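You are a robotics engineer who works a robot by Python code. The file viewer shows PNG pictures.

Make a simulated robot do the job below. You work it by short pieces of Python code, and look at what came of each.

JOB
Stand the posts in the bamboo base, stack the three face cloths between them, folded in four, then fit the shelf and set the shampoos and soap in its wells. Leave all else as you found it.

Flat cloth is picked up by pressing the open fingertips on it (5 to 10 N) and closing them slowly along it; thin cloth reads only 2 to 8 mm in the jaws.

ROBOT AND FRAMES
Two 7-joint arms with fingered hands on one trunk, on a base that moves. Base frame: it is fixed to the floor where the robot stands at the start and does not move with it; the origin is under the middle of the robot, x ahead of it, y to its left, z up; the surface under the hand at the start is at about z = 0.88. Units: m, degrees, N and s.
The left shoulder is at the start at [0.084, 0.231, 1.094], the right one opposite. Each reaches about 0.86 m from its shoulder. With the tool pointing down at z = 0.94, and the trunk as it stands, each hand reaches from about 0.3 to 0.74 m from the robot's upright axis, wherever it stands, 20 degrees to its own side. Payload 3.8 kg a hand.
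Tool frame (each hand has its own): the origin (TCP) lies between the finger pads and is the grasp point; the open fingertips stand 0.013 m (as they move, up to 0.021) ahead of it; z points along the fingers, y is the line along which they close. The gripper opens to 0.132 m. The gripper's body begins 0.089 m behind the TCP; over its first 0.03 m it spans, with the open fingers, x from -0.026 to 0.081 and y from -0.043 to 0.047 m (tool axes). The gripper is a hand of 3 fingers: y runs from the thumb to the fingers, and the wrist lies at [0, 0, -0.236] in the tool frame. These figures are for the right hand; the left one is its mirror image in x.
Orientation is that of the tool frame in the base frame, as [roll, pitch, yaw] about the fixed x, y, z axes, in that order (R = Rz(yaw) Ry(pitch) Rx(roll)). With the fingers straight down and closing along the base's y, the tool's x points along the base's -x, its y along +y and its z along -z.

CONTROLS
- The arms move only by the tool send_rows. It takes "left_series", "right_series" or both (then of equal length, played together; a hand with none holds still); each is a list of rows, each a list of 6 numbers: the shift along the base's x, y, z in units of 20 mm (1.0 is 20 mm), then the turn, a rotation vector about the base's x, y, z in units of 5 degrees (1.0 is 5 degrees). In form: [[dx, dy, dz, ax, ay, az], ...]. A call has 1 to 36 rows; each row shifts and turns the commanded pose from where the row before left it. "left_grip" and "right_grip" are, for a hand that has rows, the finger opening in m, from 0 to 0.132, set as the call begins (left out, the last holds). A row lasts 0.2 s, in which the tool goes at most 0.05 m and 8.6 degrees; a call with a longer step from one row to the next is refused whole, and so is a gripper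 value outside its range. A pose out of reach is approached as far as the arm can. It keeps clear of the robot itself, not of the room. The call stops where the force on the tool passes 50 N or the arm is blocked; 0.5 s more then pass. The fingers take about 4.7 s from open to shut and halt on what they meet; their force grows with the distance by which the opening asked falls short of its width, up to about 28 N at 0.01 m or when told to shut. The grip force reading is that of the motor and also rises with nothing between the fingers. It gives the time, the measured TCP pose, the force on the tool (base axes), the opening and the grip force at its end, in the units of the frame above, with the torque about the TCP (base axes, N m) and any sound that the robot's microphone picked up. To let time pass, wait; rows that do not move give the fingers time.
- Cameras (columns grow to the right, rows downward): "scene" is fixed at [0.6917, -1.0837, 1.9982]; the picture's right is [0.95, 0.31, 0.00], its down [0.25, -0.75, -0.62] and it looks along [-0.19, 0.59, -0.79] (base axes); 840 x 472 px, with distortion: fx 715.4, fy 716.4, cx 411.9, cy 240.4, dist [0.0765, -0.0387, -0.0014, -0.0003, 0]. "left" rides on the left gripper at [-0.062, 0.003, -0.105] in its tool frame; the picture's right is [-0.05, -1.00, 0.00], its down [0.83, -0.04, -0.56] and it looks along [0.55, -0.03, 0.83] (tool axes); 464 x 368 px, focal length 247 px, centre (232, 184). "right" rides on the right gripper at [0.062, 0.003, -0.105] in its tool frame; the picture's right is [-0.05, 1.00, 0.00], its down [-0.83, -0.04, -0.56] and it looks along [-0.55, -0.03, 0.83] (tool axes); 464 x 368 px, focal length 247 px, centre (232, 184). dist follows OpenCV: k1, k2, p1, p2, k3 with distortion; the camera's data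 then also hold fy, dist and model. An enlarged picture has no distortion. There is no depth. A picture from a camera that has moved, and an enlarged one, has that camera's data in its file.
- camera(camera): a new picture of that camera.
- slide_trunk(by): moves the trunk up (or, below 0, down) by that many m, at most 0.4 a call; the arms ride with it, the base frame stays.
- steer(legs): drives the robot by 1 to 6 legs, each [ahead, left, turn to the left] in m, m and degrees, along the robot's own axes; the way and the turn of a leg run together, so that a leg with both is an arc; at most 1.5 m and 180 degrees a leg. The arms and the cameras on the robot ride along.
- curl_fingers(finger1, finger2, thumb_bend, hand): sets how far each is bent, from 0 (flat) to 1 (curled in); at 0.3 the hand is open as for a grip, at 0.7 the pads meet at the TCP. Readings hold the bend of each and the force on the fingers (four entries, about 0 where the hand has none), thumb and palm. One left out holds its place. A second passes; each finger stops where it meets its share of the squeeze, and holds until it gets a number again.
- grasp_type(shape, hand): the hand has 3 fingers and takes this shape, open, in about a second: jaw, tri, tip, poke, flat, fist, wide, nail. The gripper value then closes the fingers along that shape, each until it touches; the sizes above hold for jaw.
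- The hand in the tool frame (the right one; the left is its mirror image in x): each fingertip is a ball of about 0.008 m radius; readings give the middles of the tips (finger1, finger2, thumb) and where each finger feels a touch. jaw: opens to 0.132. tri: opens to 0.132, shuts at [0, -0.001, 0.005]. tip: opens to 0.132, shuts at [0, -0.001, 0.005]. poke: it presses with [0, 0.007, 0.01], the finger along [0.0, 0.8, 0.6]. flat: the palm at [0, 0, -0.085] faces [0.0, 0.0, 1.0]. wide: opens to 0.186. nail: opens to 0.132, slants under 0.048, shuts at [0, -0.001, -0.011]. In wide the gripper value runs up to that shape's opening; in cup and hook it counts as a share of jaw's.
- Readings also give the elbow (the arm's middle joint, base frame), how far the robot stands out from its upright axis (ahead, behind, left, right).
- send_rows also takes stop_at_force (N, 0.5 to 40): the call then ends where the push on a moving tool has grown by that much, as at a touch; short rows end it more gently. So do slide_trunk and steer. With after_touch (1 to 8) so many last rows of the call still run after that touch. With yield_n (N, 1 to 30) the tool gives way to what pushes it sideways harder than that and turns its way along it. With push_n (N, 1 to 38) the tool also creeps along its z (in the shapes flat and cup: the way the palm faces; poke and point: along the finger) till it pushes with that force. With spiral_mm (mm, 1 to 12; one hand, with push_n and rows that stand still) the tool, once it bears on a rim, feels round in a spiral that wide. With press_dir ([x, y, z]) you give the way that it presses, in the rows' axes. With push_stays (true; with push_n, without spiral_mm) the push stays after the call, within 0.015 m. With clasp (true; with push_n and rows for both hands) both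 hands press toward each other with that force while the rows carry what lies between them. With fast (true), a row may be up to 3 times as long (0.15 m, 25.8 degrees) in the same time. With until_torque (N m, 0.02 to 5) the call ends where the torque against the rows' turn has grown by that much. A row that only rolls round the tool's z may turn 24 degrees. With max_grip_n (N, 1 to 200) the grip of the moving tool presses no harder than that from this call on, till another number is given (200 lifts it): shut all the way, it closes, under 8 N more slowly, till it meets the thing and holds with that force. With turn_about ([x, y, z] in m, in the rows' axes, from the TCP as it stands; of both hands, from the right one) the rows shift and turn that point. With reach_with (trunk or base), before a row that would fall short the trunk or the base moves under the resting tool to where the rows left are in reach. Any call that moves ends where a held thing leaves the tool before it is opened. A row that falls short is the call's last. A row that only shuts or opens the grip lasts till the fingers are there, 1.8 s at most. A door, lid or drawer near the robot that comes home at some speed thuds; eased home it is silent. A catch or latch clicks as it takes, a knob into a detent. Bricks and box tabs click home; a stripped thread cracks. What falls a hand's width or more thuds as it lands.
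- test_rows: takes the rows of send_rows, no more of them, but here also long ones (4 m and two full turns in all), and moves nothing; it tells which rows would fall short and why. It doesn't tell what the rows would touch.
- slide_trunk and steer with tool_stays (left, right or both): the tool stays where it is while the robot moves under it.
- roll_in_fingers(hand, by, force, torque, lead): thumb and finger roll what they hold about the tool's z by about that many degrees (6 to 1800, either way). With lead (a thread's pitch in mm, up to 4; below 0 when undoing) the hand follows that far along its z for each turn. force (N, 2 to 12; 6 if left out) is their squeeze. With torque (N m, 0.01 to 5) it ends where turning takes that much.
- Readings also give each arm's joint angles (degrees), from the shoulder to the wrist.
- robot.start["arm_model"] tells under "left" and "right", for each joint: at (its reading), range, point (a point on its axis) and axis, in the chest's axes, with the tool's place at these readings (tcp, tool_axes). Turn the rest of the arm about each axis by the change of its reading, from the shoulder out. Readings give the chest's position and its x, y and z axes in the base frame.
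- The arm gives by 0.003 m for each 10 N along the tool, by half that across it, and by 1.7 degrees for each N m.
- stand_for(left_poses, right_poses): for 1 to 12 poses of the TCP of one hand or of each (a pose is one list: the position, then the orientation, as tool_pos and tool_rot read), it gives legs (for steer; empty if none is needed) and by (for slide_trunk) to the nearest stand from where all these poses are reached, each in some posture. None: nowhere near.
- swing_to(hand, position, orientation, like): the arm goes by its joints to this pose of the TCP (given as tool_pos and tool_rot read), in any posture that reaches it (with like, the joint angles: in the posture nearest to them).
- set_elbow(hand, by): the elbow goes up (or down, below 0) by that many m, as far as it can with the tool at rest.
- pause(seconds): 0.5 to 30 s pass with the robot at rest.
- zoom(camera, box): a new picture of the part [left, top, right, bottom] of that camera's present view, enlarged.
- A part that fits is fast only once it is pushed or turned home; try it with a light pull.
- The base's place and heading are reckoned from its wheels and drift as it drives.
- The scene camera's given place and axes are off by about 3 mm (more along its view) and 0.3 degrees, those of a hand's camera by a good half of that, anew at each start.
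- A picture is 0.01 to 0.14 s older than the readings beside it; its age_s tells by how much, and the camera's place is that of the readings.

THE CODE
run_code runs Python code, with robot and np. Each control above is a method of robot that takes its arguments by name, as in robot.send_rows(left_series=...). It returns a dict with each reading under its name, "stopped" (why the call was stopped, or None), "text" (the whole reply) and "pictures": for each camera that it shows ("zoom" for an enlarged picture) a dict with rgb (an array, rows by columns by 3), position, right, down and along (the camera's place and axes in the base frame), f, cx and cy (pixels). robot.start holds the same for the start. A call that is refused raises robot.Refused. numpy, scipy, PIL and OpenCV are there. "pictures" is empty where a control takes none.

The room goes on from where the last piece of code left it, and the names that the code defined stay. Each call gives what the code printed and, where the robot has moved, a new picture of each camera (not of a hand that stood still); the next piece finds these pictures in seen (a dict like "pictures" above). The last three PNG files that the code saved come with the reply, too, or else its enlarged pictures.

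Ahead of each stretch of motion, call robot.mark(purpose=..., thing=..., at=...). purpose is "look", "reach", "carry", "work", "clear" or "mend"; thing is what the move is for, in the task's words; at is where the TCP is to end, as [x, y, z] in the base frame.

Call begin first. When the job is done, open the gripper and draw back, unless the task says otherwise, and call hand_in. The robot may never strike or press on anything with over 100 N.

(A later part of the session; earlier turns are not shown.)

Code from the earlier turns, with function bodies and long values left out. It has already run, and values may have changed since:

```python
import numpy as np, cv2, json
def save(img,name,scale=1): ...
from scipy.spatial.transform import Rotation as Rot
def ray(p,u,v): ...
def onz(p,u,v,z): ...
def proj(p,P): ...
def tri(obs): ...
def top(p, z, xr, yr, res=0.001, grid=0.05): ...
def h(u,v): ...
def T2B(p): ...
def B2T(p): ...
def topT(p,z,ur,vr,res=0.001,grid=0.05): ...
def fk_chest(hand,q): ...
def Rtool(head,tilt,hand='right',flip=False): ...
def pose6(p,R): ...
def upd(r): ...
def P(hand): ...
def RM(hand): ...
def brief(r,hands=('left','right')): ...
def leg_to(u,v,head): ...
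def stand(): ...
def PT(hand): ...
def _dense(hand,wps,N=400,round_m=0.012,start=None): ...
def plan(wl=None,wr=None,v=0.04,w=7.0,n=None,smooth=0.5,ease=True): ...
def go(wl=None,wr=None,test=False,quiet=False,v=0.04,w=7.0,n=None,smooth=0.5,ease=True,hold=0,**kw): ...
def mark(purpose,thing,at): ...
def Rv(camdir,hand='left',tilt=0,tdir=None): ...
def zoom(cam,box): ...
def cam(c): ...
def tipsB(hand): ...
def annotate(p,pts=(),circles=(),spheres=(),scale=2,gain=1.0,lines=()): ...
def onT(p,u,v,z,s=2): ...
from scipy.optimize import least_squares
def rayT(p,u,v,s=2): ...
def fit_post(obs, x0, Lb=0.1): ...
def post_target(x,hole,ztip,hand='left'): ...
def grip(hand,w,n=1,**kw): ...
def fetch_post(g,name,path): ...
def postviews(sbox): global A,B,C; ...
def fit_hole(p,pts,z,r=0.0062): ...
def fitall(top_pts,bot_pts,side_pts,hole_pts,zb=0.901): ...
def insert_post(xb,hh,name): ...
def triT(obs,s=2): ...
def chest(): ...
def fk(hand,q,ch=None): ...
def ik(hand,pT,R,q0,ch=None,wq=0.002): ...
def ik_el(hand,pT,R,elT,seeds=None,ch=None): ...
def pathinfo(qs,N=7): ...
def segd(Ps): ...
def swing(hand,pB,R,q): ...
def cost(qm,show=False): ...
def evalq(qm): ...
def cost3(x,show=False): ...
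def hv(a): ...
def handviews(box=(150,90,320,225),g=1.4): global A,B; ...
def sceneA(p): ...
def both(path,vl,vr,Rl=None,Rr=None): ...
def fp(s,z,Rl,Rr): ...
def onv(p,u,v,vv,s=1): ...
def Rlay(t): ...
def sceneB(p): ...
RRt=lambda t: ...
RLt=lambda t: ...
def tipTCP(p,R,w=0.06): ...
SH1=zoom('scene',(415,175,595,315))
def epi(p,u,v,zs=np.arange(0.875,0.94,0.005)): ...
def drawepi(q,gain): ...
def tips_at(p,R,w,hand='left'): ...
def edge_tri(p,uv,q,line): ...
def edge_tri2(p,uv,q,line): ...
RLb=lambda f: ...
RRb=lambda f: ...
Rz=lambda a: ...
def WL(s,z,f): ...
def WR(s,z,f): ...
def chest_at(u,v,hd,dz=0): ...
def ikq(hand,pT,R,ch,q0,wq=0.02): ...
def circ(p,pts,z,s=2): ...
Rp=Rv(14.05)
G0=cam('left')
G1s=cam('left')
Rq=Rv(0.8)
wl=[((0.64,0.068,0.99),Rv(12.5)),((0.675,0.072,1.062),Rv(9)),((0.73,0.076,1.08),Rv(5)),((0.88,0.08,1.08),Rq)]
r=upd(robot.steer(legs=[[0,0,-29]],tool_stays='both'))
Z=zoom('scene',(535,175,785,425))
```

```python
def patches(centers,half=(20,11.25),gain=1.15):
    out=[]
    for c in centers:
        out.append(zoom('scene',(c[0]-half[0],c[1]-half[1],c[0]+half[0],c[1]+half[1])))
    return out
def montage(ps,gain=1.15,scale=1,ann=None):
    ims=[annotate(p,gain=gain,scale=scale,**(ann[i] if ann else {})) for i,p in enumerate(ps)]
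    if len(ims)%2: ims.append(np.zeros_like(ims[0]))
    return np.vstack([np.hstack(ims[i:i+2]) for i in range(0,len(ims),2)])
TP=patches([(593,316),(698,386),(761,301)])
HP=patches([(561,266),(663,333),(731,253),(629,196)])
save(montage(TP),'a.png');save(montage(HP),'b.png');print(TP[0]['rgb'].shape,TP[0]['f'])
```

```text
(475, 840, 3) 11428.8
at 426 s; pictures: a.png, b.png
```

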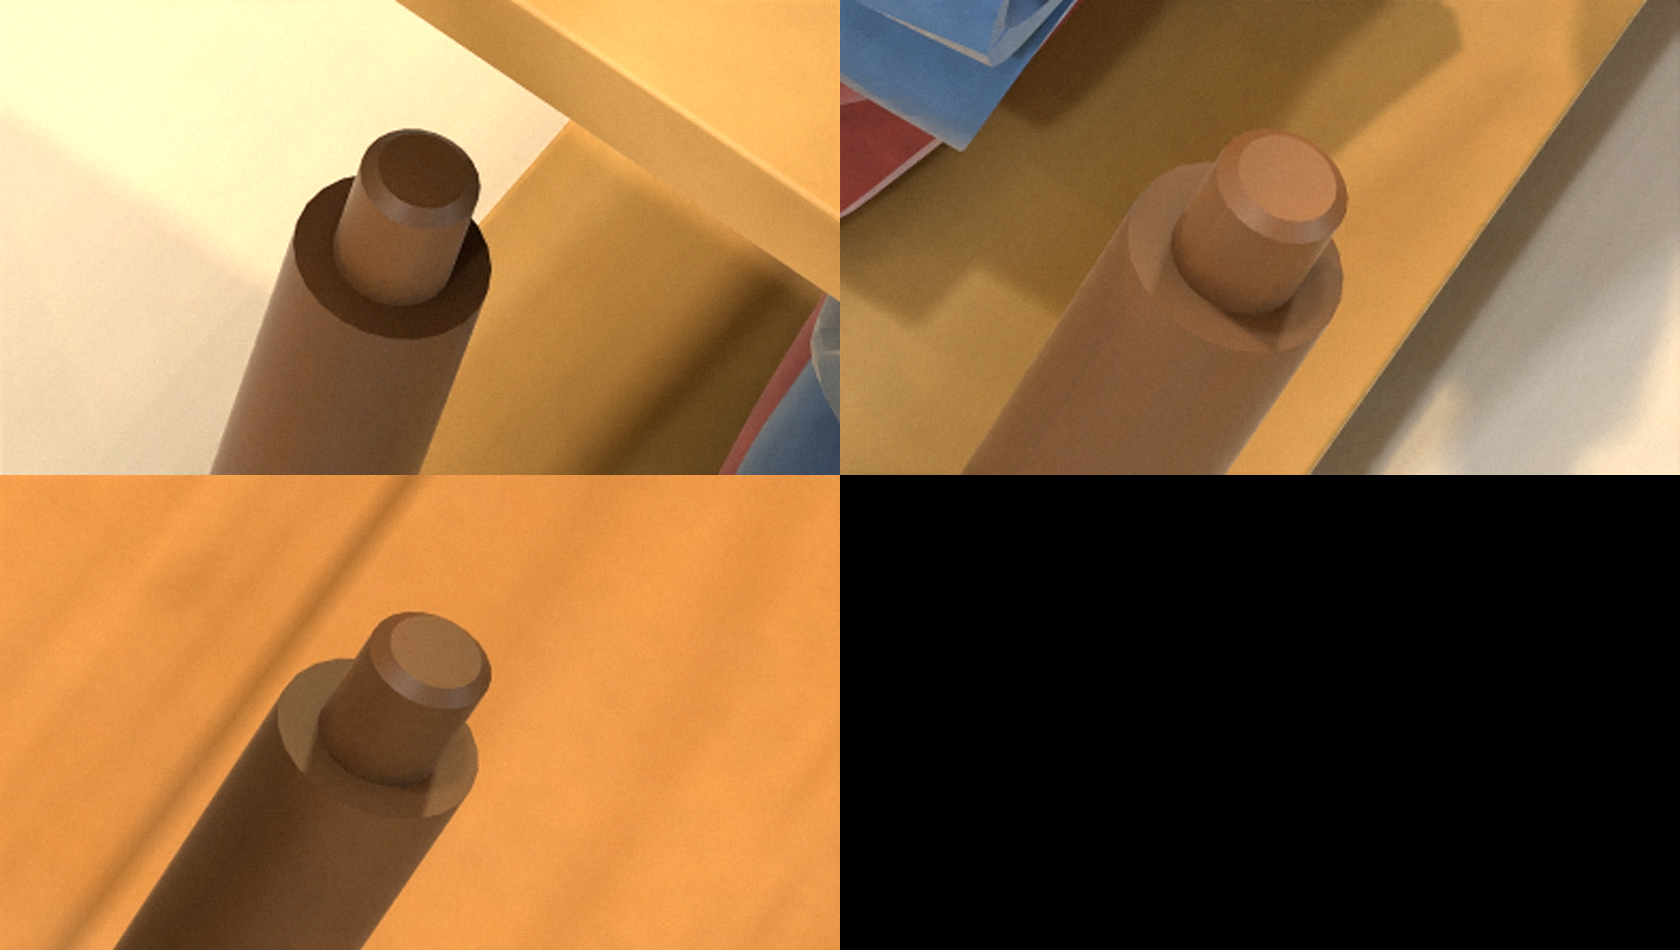

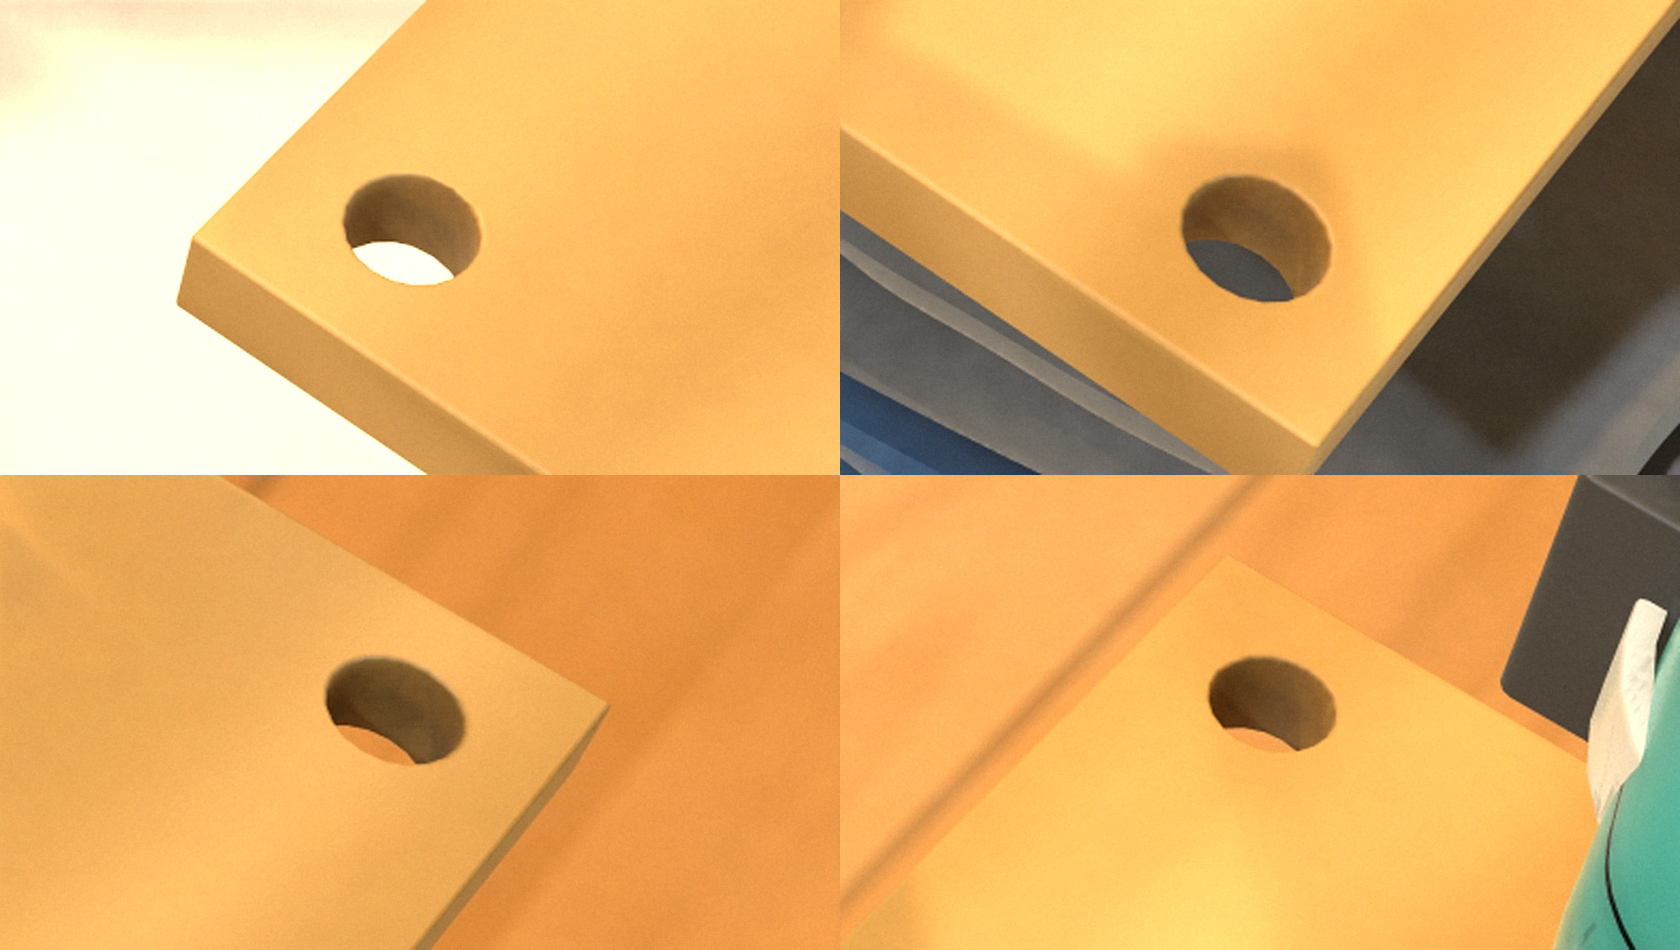

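```python
tpx=[(422,172),(447,178),(435,176)];hpx=[(412.5,229.5),(417,238),(396,235),(432.5,229.5)]
MOD=np.array([[-0.0925,-0.1025],[0.0925,-0.1025],[0.0925,0.1025],[-0.0925,0.1025]])
def fitpat(ps,px,z,idx=None):
    Q=np.array([onT(sceneB(p),*q,z,1) for p,q in zip(ps,px)])[:,:2];M=MOD[idx if idx is not None else slice(0,len(Q))]
    def f(c):
        a=np.radians(c[2]);R2=np.array([[np.cos(a),-np.sin(a)],[np.sin(a),np.cos(a)]]);return ((M*c[3])@R2.T+c[:2]-Q).ravel()*1000
    s=least_squares(f,[*Q.mean(0),0,1]);return s.x,s.fun.round(2),Q
for z in (1.014,1.018,1.022): print('tenons',z,*fitpat(TP,tpx,z)[:2])
for z in (1.060,1.064,1.068): print('holes',z,*fitpat(HP,hpx,z)[:2])
print('on the stand',*fitpat([SH1]*4,[(307/1.6,457/1.6),(794/1.6,667/1.6),(1013/1.6,257/1.6),(555/1.6,77/1.6)],0.9075)[:2])
```

```text
tenons 1.014 [0.9525 0.0739 0.567  1.0043] [ 0.04  0.21  0.14 -0.25 -0.19  0.04]
tenons 1.018 [0.9529 0.0708 0.567  1.0002] [ 0.04  0.21  0.14 -0.25 -0.19  0.04]
tenons 1.022 [0.9534 0.0677 0.567  0.9961] [ 0.04  0.21  0.14 -0.25 -0.19  0.04]
holes 1.06 [ 0.8753  0.0806 -0.201   1.0021] [ 0.04  0.09  0.12 -0.05 -0.08 -0.14 -0.09  0.1 ]
holes 1.064 [ 0.8761  0.0773 -0.201   0.9978] [ 0.04  0.09  0.12 -0.05 -0.08 -0.14 -0.09  0.09]
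holes 1.068 [ 0.8769  0.0741 -0.201   0.9935] [ 0.04  0.09  0.12 -0.05 -0.08 -0.13 -0.09  0.09]
on the stand [ 0.6204  0.0624 13.7927  0.9951] [ 0.03  0.14  0.04 -0.18 -0.09  0.11  0.02 -0.06]
at 426 s; pictures: none, as the robot has not moved
```

```python
Rq=Rv(0.8+0.77)
tS=np.array([0.8777+0.0771,0.0853-0.0068])
wl=[((tS[0]-0.02,tS[1]+0.002,1.066),Rv(1.4)),((*tS,1.053),Rq)]
r=go(wl,test=True,v=0.016,w=4)
r=go(wl,v=0.016,w=4)
S=cam('scene')
def spx(pT): 
    return proj(sceneB(S),T2B(pT))
cs=[spx((0.9529+m[0],0.0708+m[1],1.036)) for m in MOD];print(cs)
HP=patches(cs,half=(24,13.5));save(montage(HP),'b.png')
```

```text
8 rows; every row is in reach
left fingertips at the last pose, as now bent (base frame): [[0.943, -0.255, 1.049], [0.92, -0.247, 1.049], [0.873, -0.39, 1.05]]
t 427.9 stopped: None
  left T [0.9547 0.0788 1.0535] z [-0.  0. -1.] y [-0.023  1.     0.   ] F [-0.1  0.3 -4.4] M [ 0.04 -0.02  0.  ] w 0.1296 g 26.7 q [126.5, 85.4, -77.8, 72.3, -77.1, 108.5, -52.2]
[array([595.2394, 305.0041]), array([702.6212, 376.7675]), array([766.5433, 291.5171]), array([662.5426, 230.8354])]
at 428 s; pictures: scene, left, b.png
```

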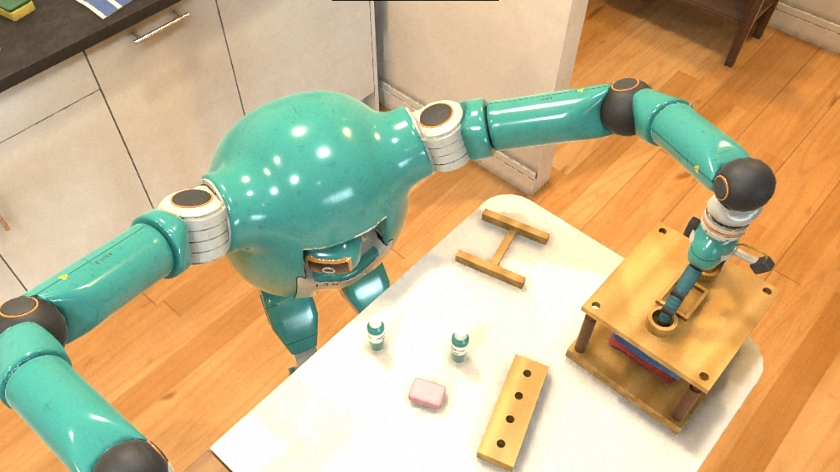

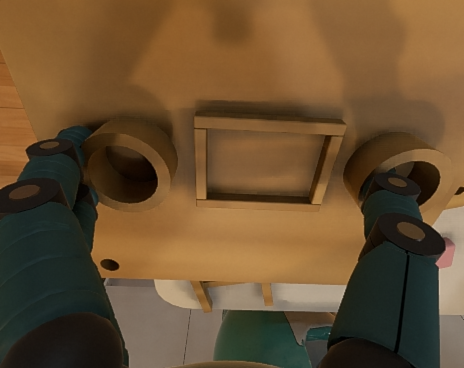

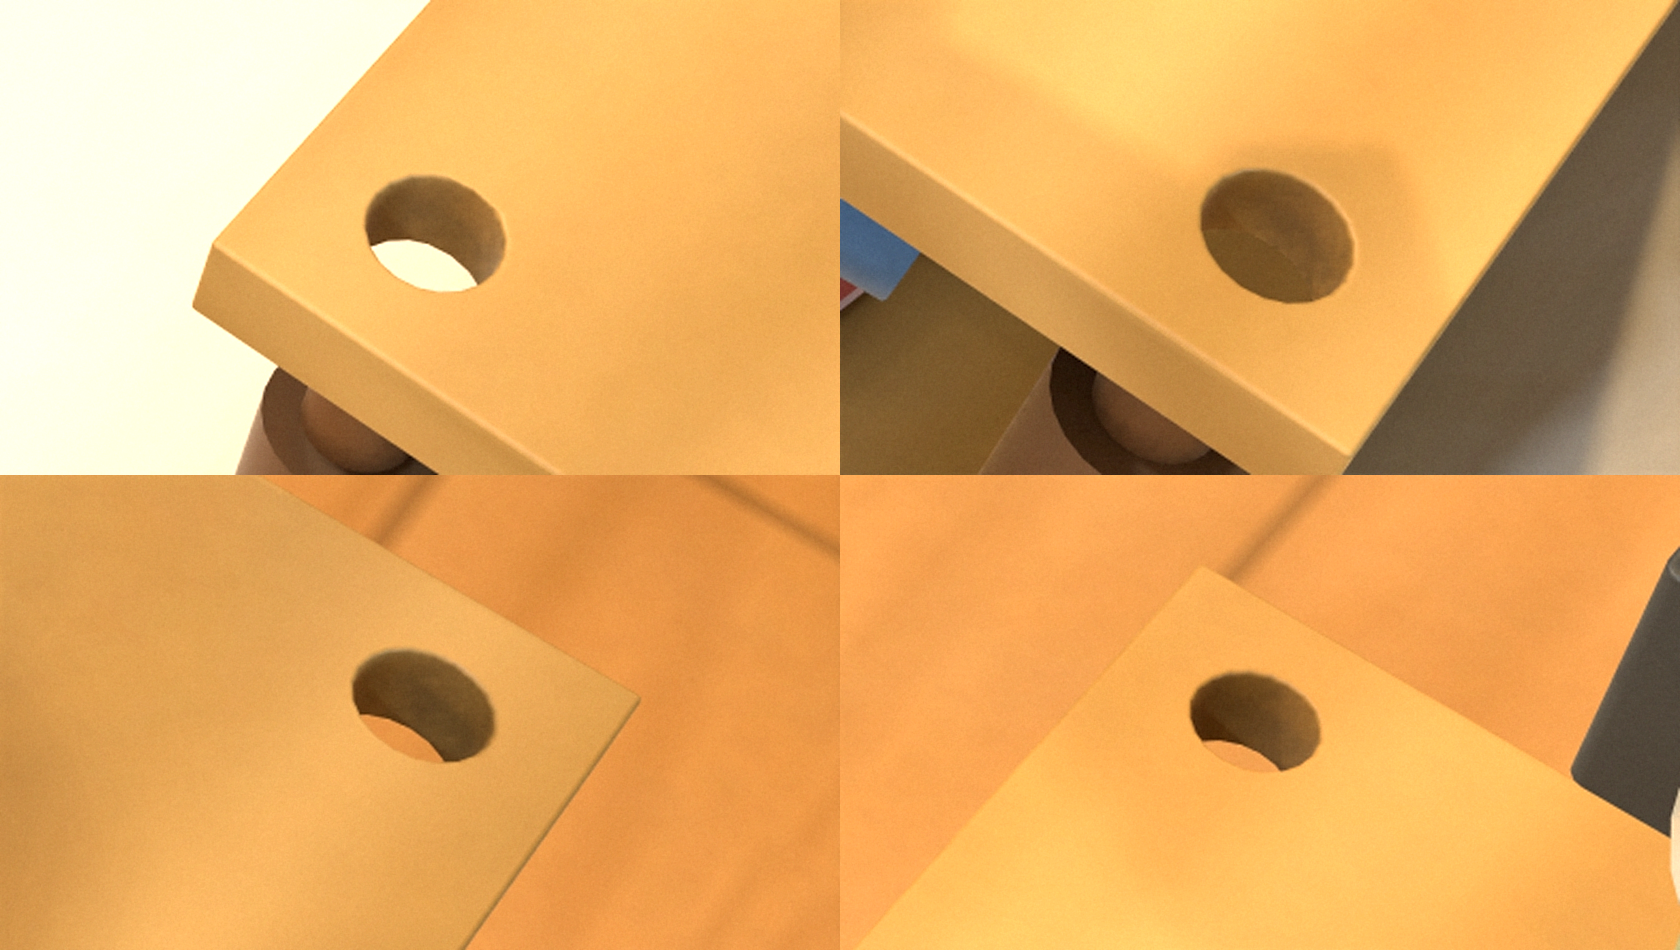

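```python
hpx=[(435.5,233.5),(437.5,236.5),(424,230.5),(415,246)]
for z in (1.034,1.0365,1.039): print('holes',z,*fitpat(HP,hpx,z)[:2])
A=zoom('left',(85,245,160,305));save(annotate(A,gain=2.4),'a.png')
```

```text
holes 1.034 [0.9535 0.0732 0.3657 1.0012] [ 0.4   0.03  0.02 -0.33 -0.34 -0.14 -0.08  0.43]
holes 1.0365 [0.9538 0.0712 0.3657 0.9986] [ 0.4   0.03  0.02 -0.32 -0.34 -0.14 -0.08  0.43]
holes 1.039 [0.9541 0.0692 0.3657 0.996 ] [ 0.4   0.03  0.02 -0.32 -0.34 -0.14 -0.08  0.43]
at 428 s; pictures: a.png
```

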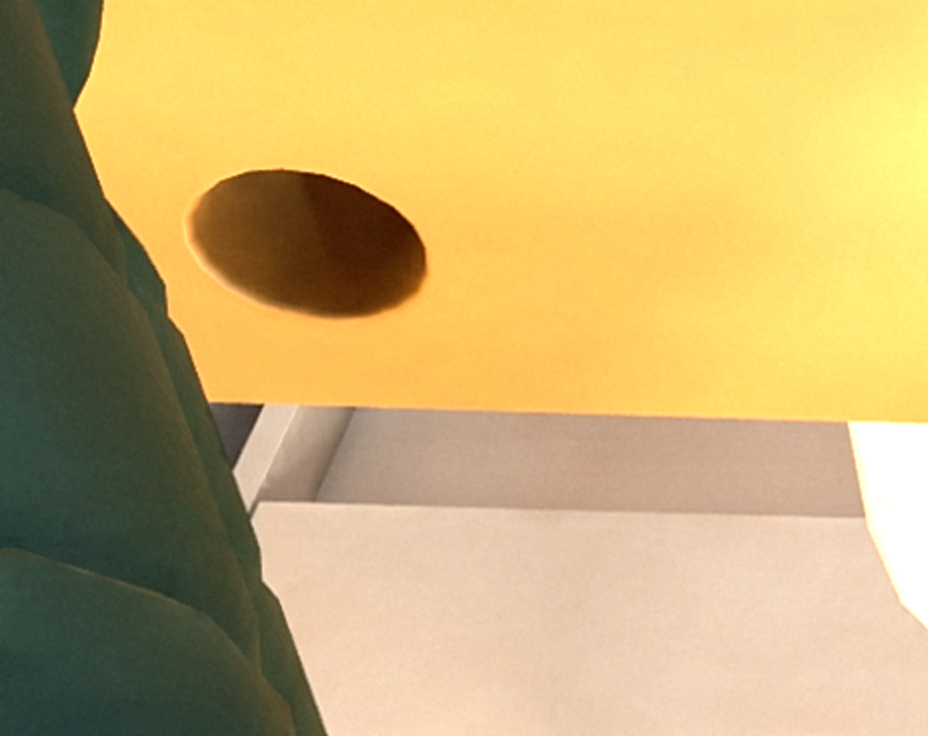

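```python
def pnp(ps,px,x0):
    def f(x):
        R=Rot.from_euler('xyz',x[3:],degrees=True).as_matrix()
        return np.concatenate([proj(sceneB(p),T2B(x[:3]+R@np.array([*m,0])))-np.array(q) for p,q,m in zip(ps,px,MOD)])
    s=least_squares(f,x0,x_scale=[1e-3]*3+[0.3]*3);return s.x,s.fun.round(1)
print(*pnp(HP,hpx,[0.953,0.071,1.036,0,0,0.4]))
print(*pnp([SH1]*4,[(307/1.6,457/1.6),(794/1.6,667/1.6),(1013/1.6,257/1.6),(555/1.6,77/1.6)],[0.62,0.06,0.905,0,0,14]))
```

```text
[ 0.9538  0.0706  1.0373 -0.269  -0.2922  0.2797] [-0.2 -0.   0.1  0.1 -0.2 -0.1  0.2  0.1]
[ 0.6183  0.0658  0.9026 -0.0647 -0.0321 13.7931] [ 0.1 -0.2 -0.1  0.2  0.1 -0.2 -0.1  0.2]
at 428 s; pictures: none, as the robot has not moved
```

```python
Rq=Rv(1.3+0.3);p=PT('left');t2=np.array([p[0]-0.0009,p[1]])
mark('work','shelf',(*t2,1.027))
r=go([((*t2,1.048),Rq),((*t2,1.022),Rq)],v=0.003,ease=False,smooth=0,stop_at_force=7)
HP=patches(cs,half=(24,13.5));save(montage(HP),'b.png')
```

```text
t 430.7 stopped: stopped in row 11 (left hand): the force on the tool changed by as much as was asked; the commanded pose now lies on the row's line, as far along as the tool got
  left T [0.9533 0.0785 1.028 ] z [ 0.002  0.002 -1.   ] y [-0.031  1.     0.002] F [ 0.3  0.7 -2.4] M [ 0.04 -0.01  0.  ] w 0.1293 g 26.3 q [123.3, 86.8, -77.8, 75.8, -76.8, 105.1, -50.5]
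at 431 s; pictures: scene, left, b.png
```

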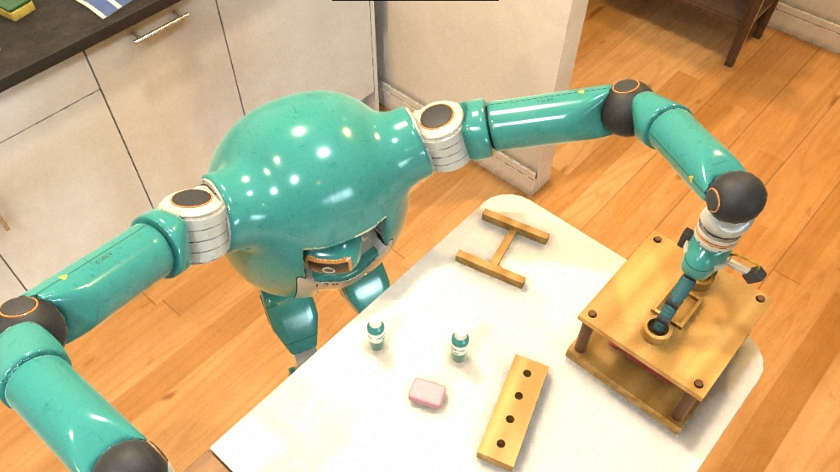

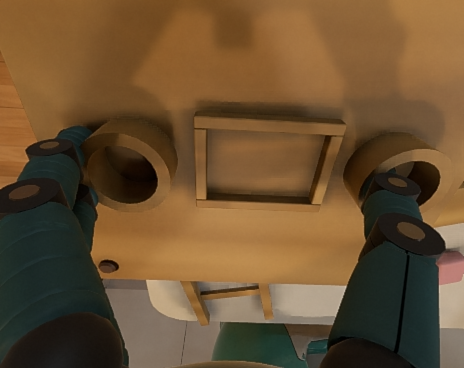

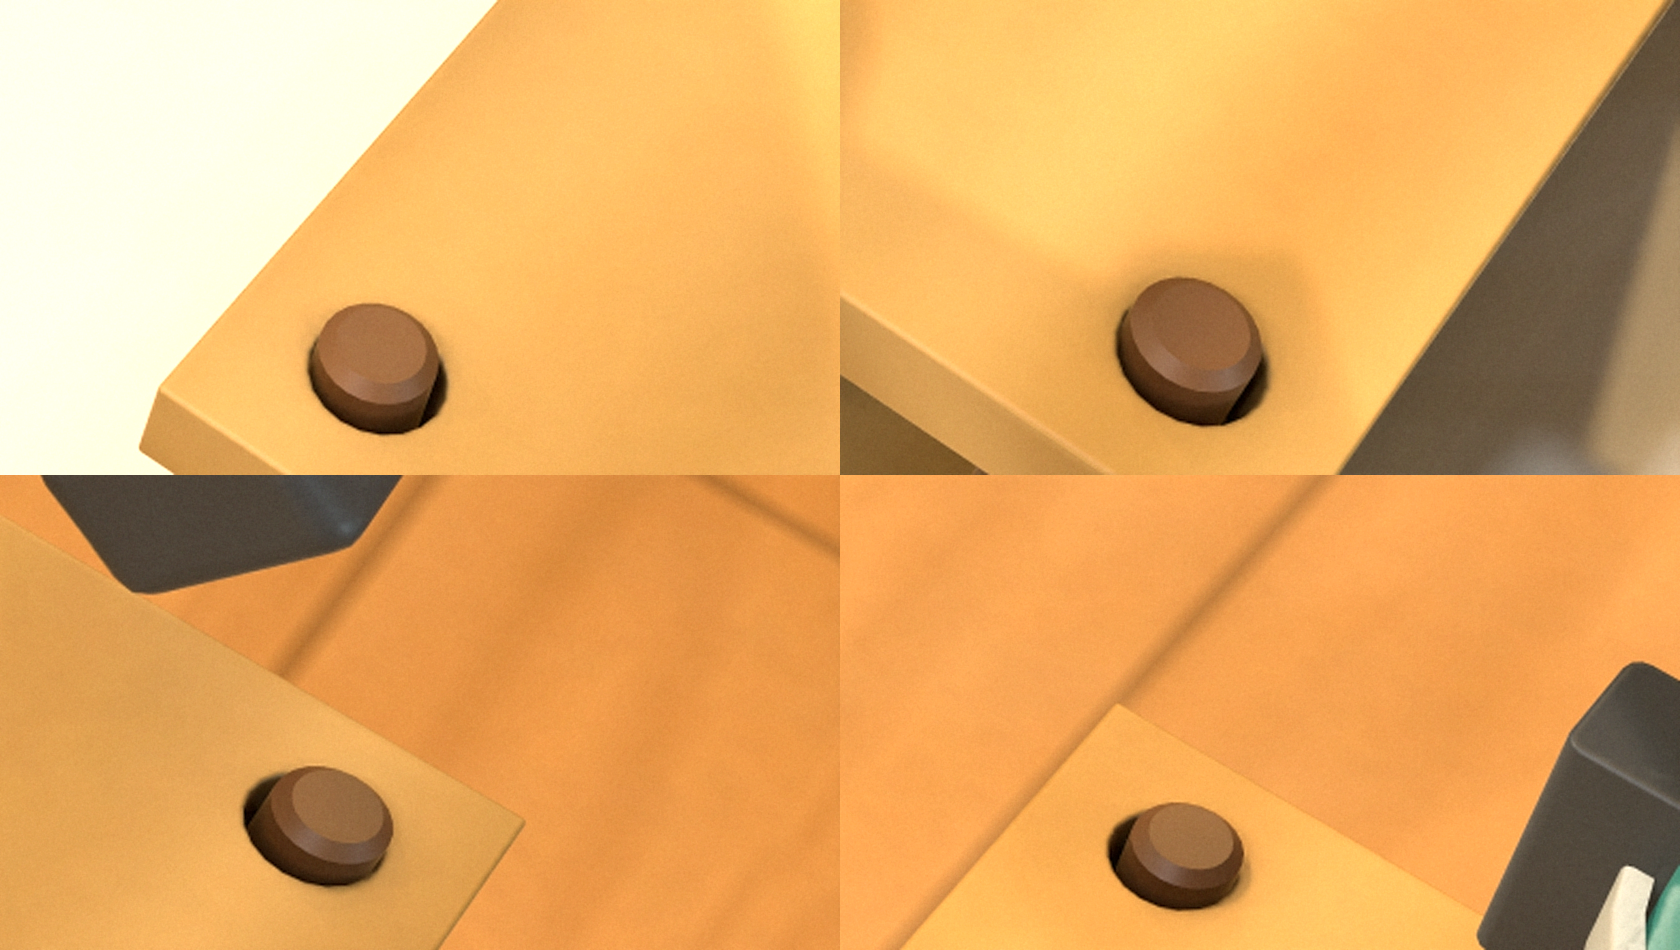

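```python
z0=PT('left')[2]
r=upd(robot.send_rows(left_series=[[0]*6]*4,push_n=10));brief(r,['left'])
print('sank',z0-PT('left')[2])
HP2=patches(cs,half=(24,13.5));save(montage(HP2),'b.png')
```

```text
t 431.7 stopped: None
  left T [0.9535 0.0788 1.0275] z [ 0.005  0.    -1.   ] y [-0.03  1.   -0.  ] F [0.8 1.9 7.5] M [ 0.1   0.02 -0.02] w 0.1293 g 26.2 q [123.1, 86.9, -77.7, 76.0, -76.9, 104.8, -50.5]
sank 0.0004999999999999449
at 432 s; pictures: scene, b.png
```

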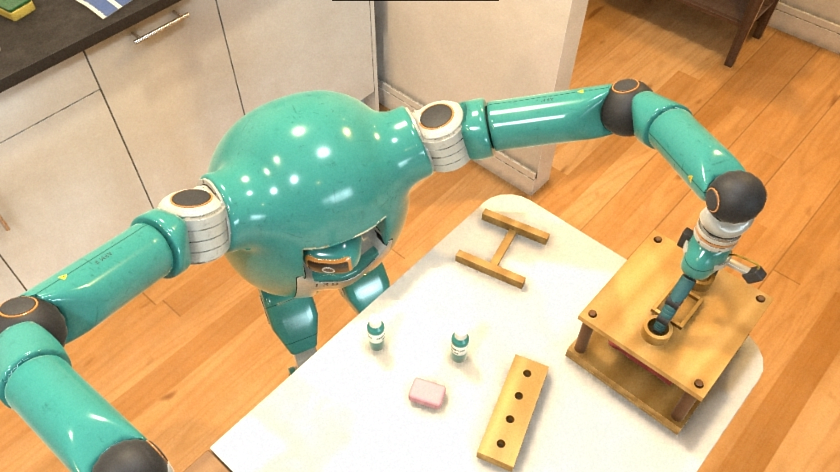

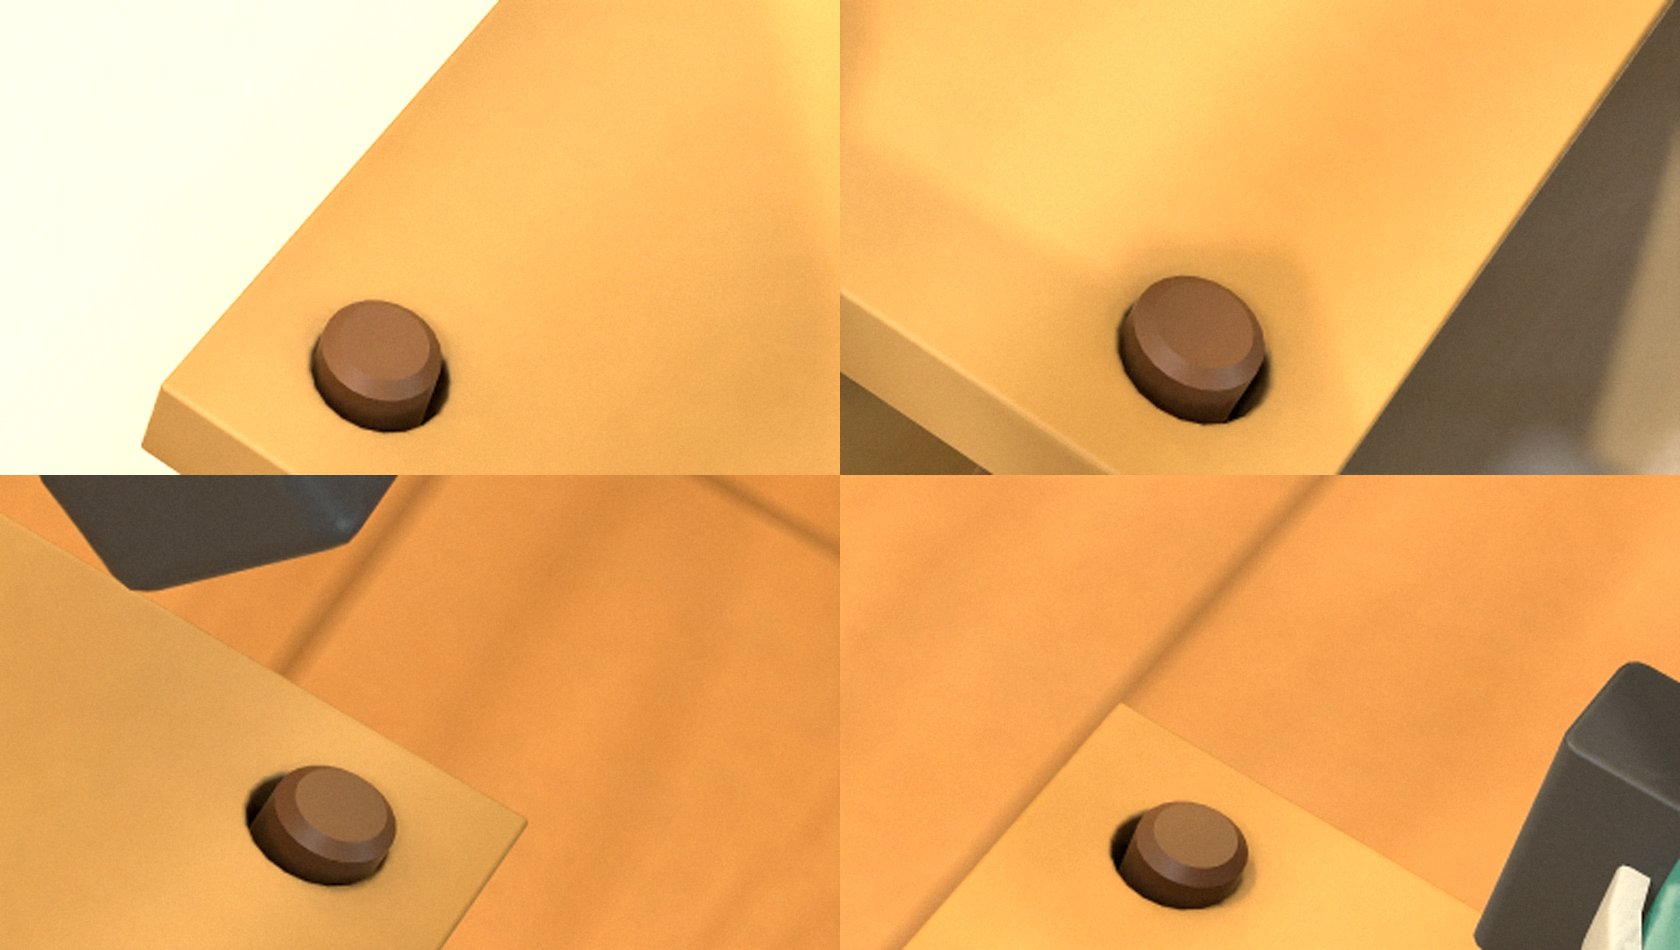

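```python
mark('clear','shelf',(0.95,0.075,1.10))
r=upd(robot.send_rows(left_series=[[0,0,0.05,0,0,0]]*3+[[0]*6],left_grip=0.15));brief(r,['left']);print(r['left_fingertips'],r['left_finger forces'])
p=PT('left')
r=go([((p[0],p[1],1.06),Rq),((0.95,0.07,1.10),Rq)],v=0.018)
K1=zoom('left',(100,75,250,215));K2=zoom('left',(250,75,400,215));KL=seen['left']
save(np.hstack([annotate(K1,gain=1.7),annotate(K2,gain=1.7)]),'a.png')
```

```text
t 434.6 stopped: None
  left T [0.9537 0.0789 1.0253] z [ 0.002  0.    -1.   ] y [-0.031  1.    -0.   ] F [ 0.1  0.  -0.2] M [0. 0. 0.] w 0.1514 g 0.0 q [122.8, 86.9, -77.6, 76.0, -76.8, 104.7, -50.5]
[[-0.0127, 0.083, 0.0001], [0.0124, 0.0831, -0.001], [0.0001, -0.084, -0.001]] [0.0, 0.0, 0.0, 0.1, 0.0, 0.1]
t 436.5 stopped: None
  left T [0.9502 0.0701 1.1003] z [ 0. -0. -1.] y [-0.031  1.    -0.   ] F [ 0.3  0.3 -0.4] M [-0.05  0.03 -0.01] w 0.1511 g 0.0 q [134.4, 82.2, -80.7, 66.6, -76.6, 113.7, -52.5]
at 436 s; pictures: scene, left, a.png
```

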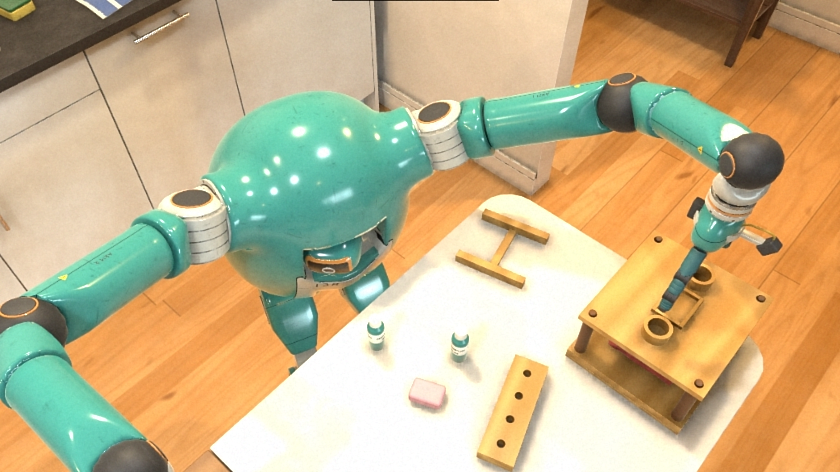

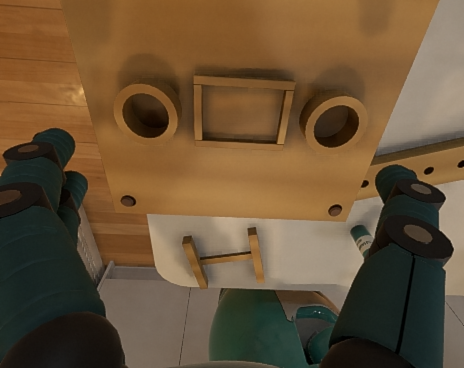

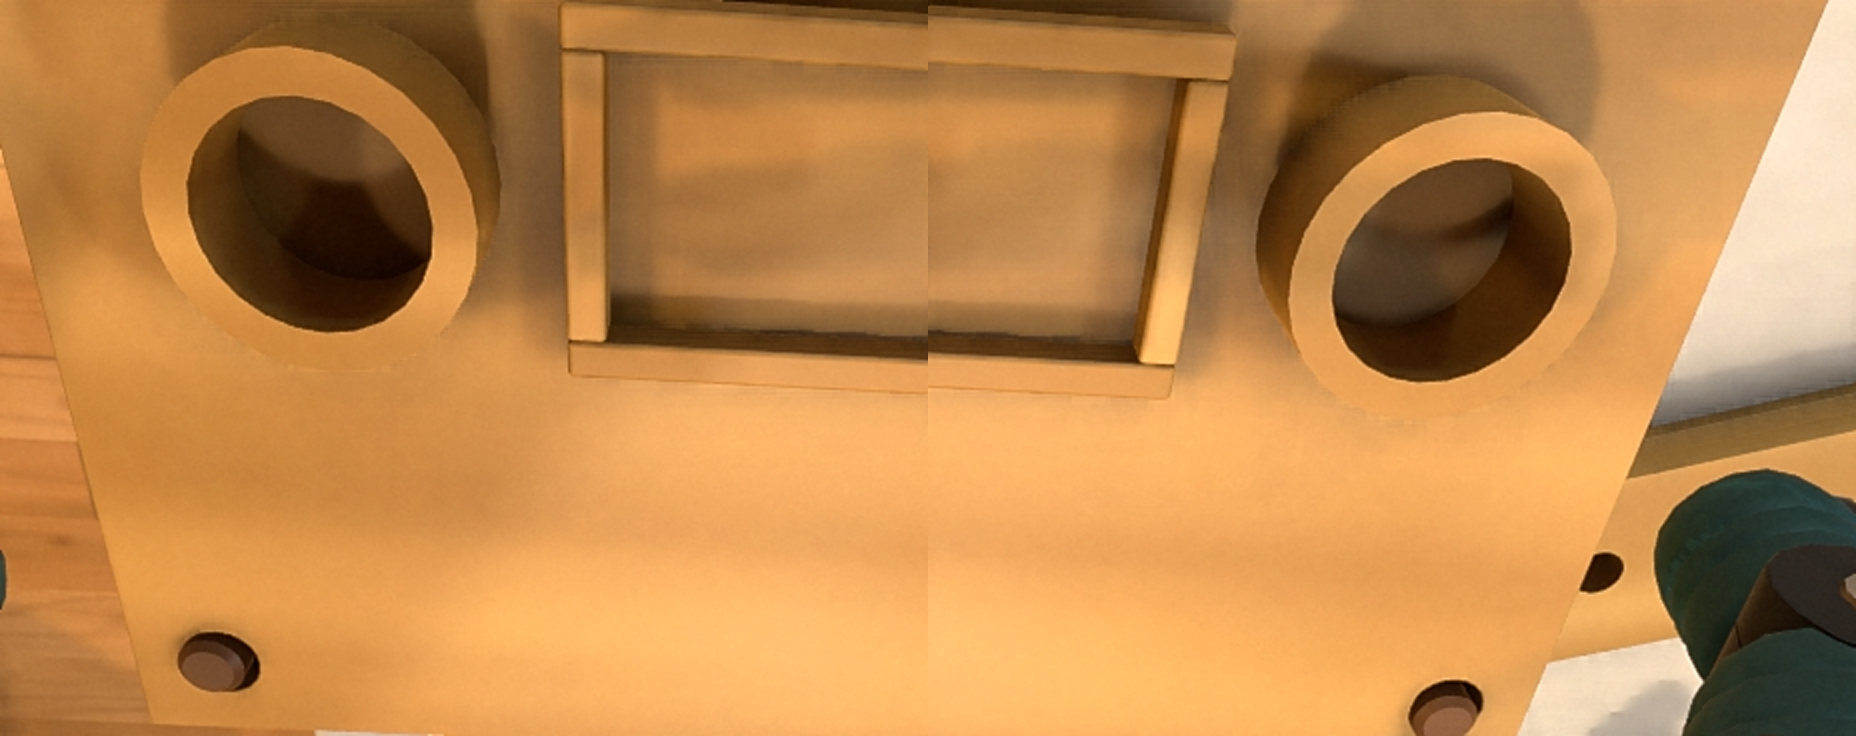

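```python
ringLi=[(188,190),(215,120),(290,96),(380,125),(432,235),(400,305),(330,332),(235,290)]
ringRi=[(x-928,y) for x,y in [(1333,295),(1370,208),(1480,159),(1545,180),(1571,245),(1525,335),(1425,382),(1360,355)]]
for z in (1.03,1.033,1.036):
    a=circ(K1,ringLi,z);b=circ(K2,ringRi,z);print(z,a[0],b[0],np.linalg.norm((a[0]-b[0])[:2]),np.degrees(np.arctan2(*(a[0]-b[0])[1::-1])),(a[0]+b[0])/2)
for z in (1.018,1.021):
    W=np.array([onT(K1,606,54,z),onT(K2,1188-928,82,z),onT(K2,1141-928,362,z),onT(K1,609,341,z)]);print(z,W.mean(0),[np.linalg.norm(W[i]-W[i-1]).round(4) for i in range(4)])
IT=zoom('scene',(350,300,490,420));save(annotate(IT,gain=1.0,scale=2),'z.png')
RI=zoom('right',(200,295,330,368));save(annotate(RI,gain=2.0),'b.png')
```

```text
1.03 [0.9482 0.1312 0.0165] [ 0.9518 -0.0078  0.0162] 0.13904661089001777 91.4835878119667 [0.95   0.0617 0.0163]
1.033 [0.9493 0.1302 0.0162] [ 0.9528 -0.0064  0.0159] 0.1366448315890506 91.46772592814884 [0.951  0.0619 0.0161]
1.036 [0.9503 0.1293 0.0159] [ 0.9539 -0.005   0.0156] 0.13434824152180036 91.5354834261611 [0.9521 0.0621 0.0158]
1.018 [0.95   0.0614 1.018 ] [np.float64(0.0422), np.float64(0.061), np.float64(0.042), np.float64(0.0612)]
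1.021 [0.951  0.0616 1.021 ] [np.float64(0.0415), np.float64(0.0601), np.float64(0.0414), np.float64(0.0602)]
at 436 s; pictures: z.png, b.png
```

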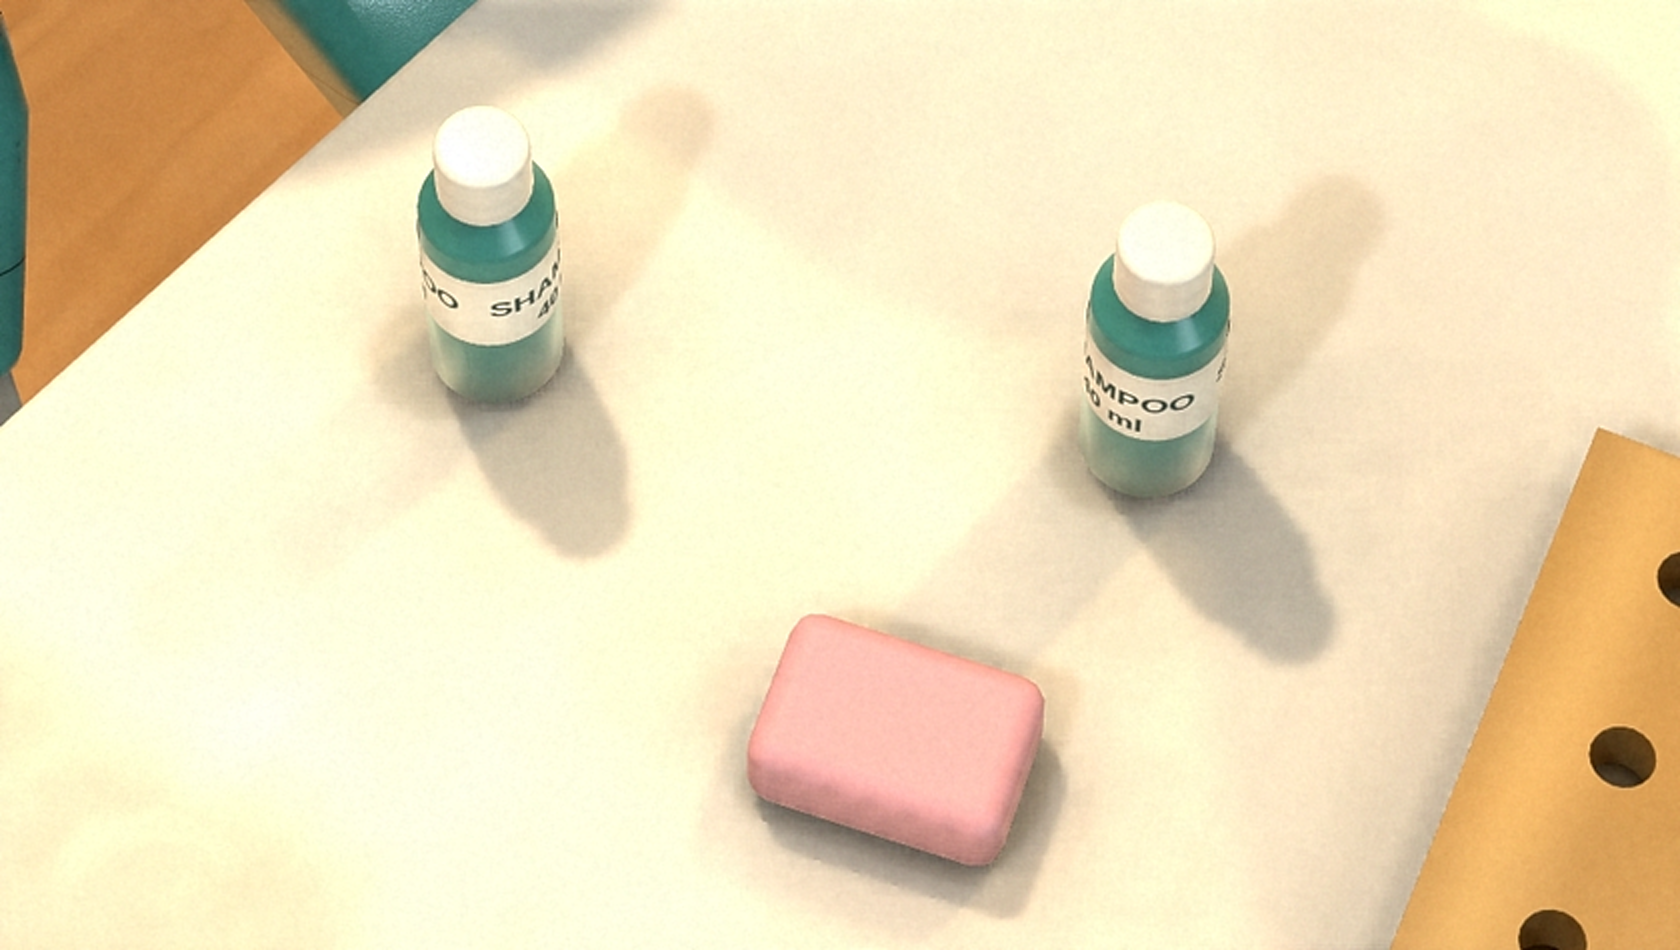

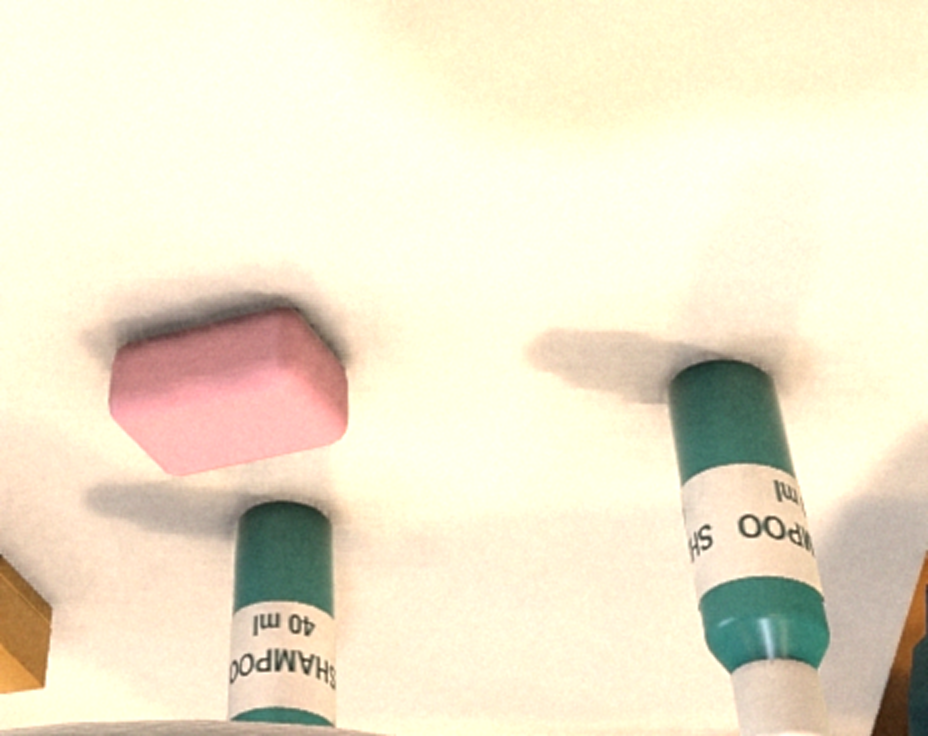

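```python
wellL=np.array([0.9493,0.1302]);wellR=np.array([0.9528,-0.0064]);wellS=np.array([0.951,0.0617])
b1=onT(sceneA(IT),483,147,0.9655);b2=onT(sceneA(IT),1165,242,0.9655);print(b1,b2, 'dia',np.linalg.norm(onT(sceneA(IT),1088,320,0.94)-onT(sceneA(IT),1230,320,0.94)))
R0=Rv(1.5)
mark('reach','shampoo',(b2[0],b2[1],0.936))
r=upd(robot.grasp_type(shape='jaw',hand='left'))
wl=[((0.85,-0.06,1.10),R0),((0.73,-0.17,1.06),R0),((b2[0],b2[1]-0.002,1.0),R0)]
r=go(wl,test=True,v=0.03)
if 'every row' in r['text']:
    r=go(wl,v=0.03,left_grip=0.055,max_grip_n=15)
    A=zoom('left',(170,60,320,210));save(annotate(A,gain=1.6),'a.png')
```

```text
[ 0.5925 -0.267   0.9655] [ 0.7144 -0.1872  0.9655] dia 0.03023650275987954
16 rows; every row is in reach
left fingertips at the last pose, as now bent (base frame): [[0.613, -0.402, 0.995], [0.591, -0.393, 0.995], [0.544, -0.535, 0.996]]
t 440.9 stopped: None
  left T [ 0.7133 -0.1889  0.9994] z [-0.004  0.002 -1.   ] y [-0.021  1.     0.002] F [ 0.2  0.1 -0.1] M [-0.01  0.02  0.  ] w 0.0545 g 0.0 q [137.7, 64.1, -82.1, 116.4, -62.8, 88.9, 12.1]
at 441 s; pictures: scene, left, a.png
```

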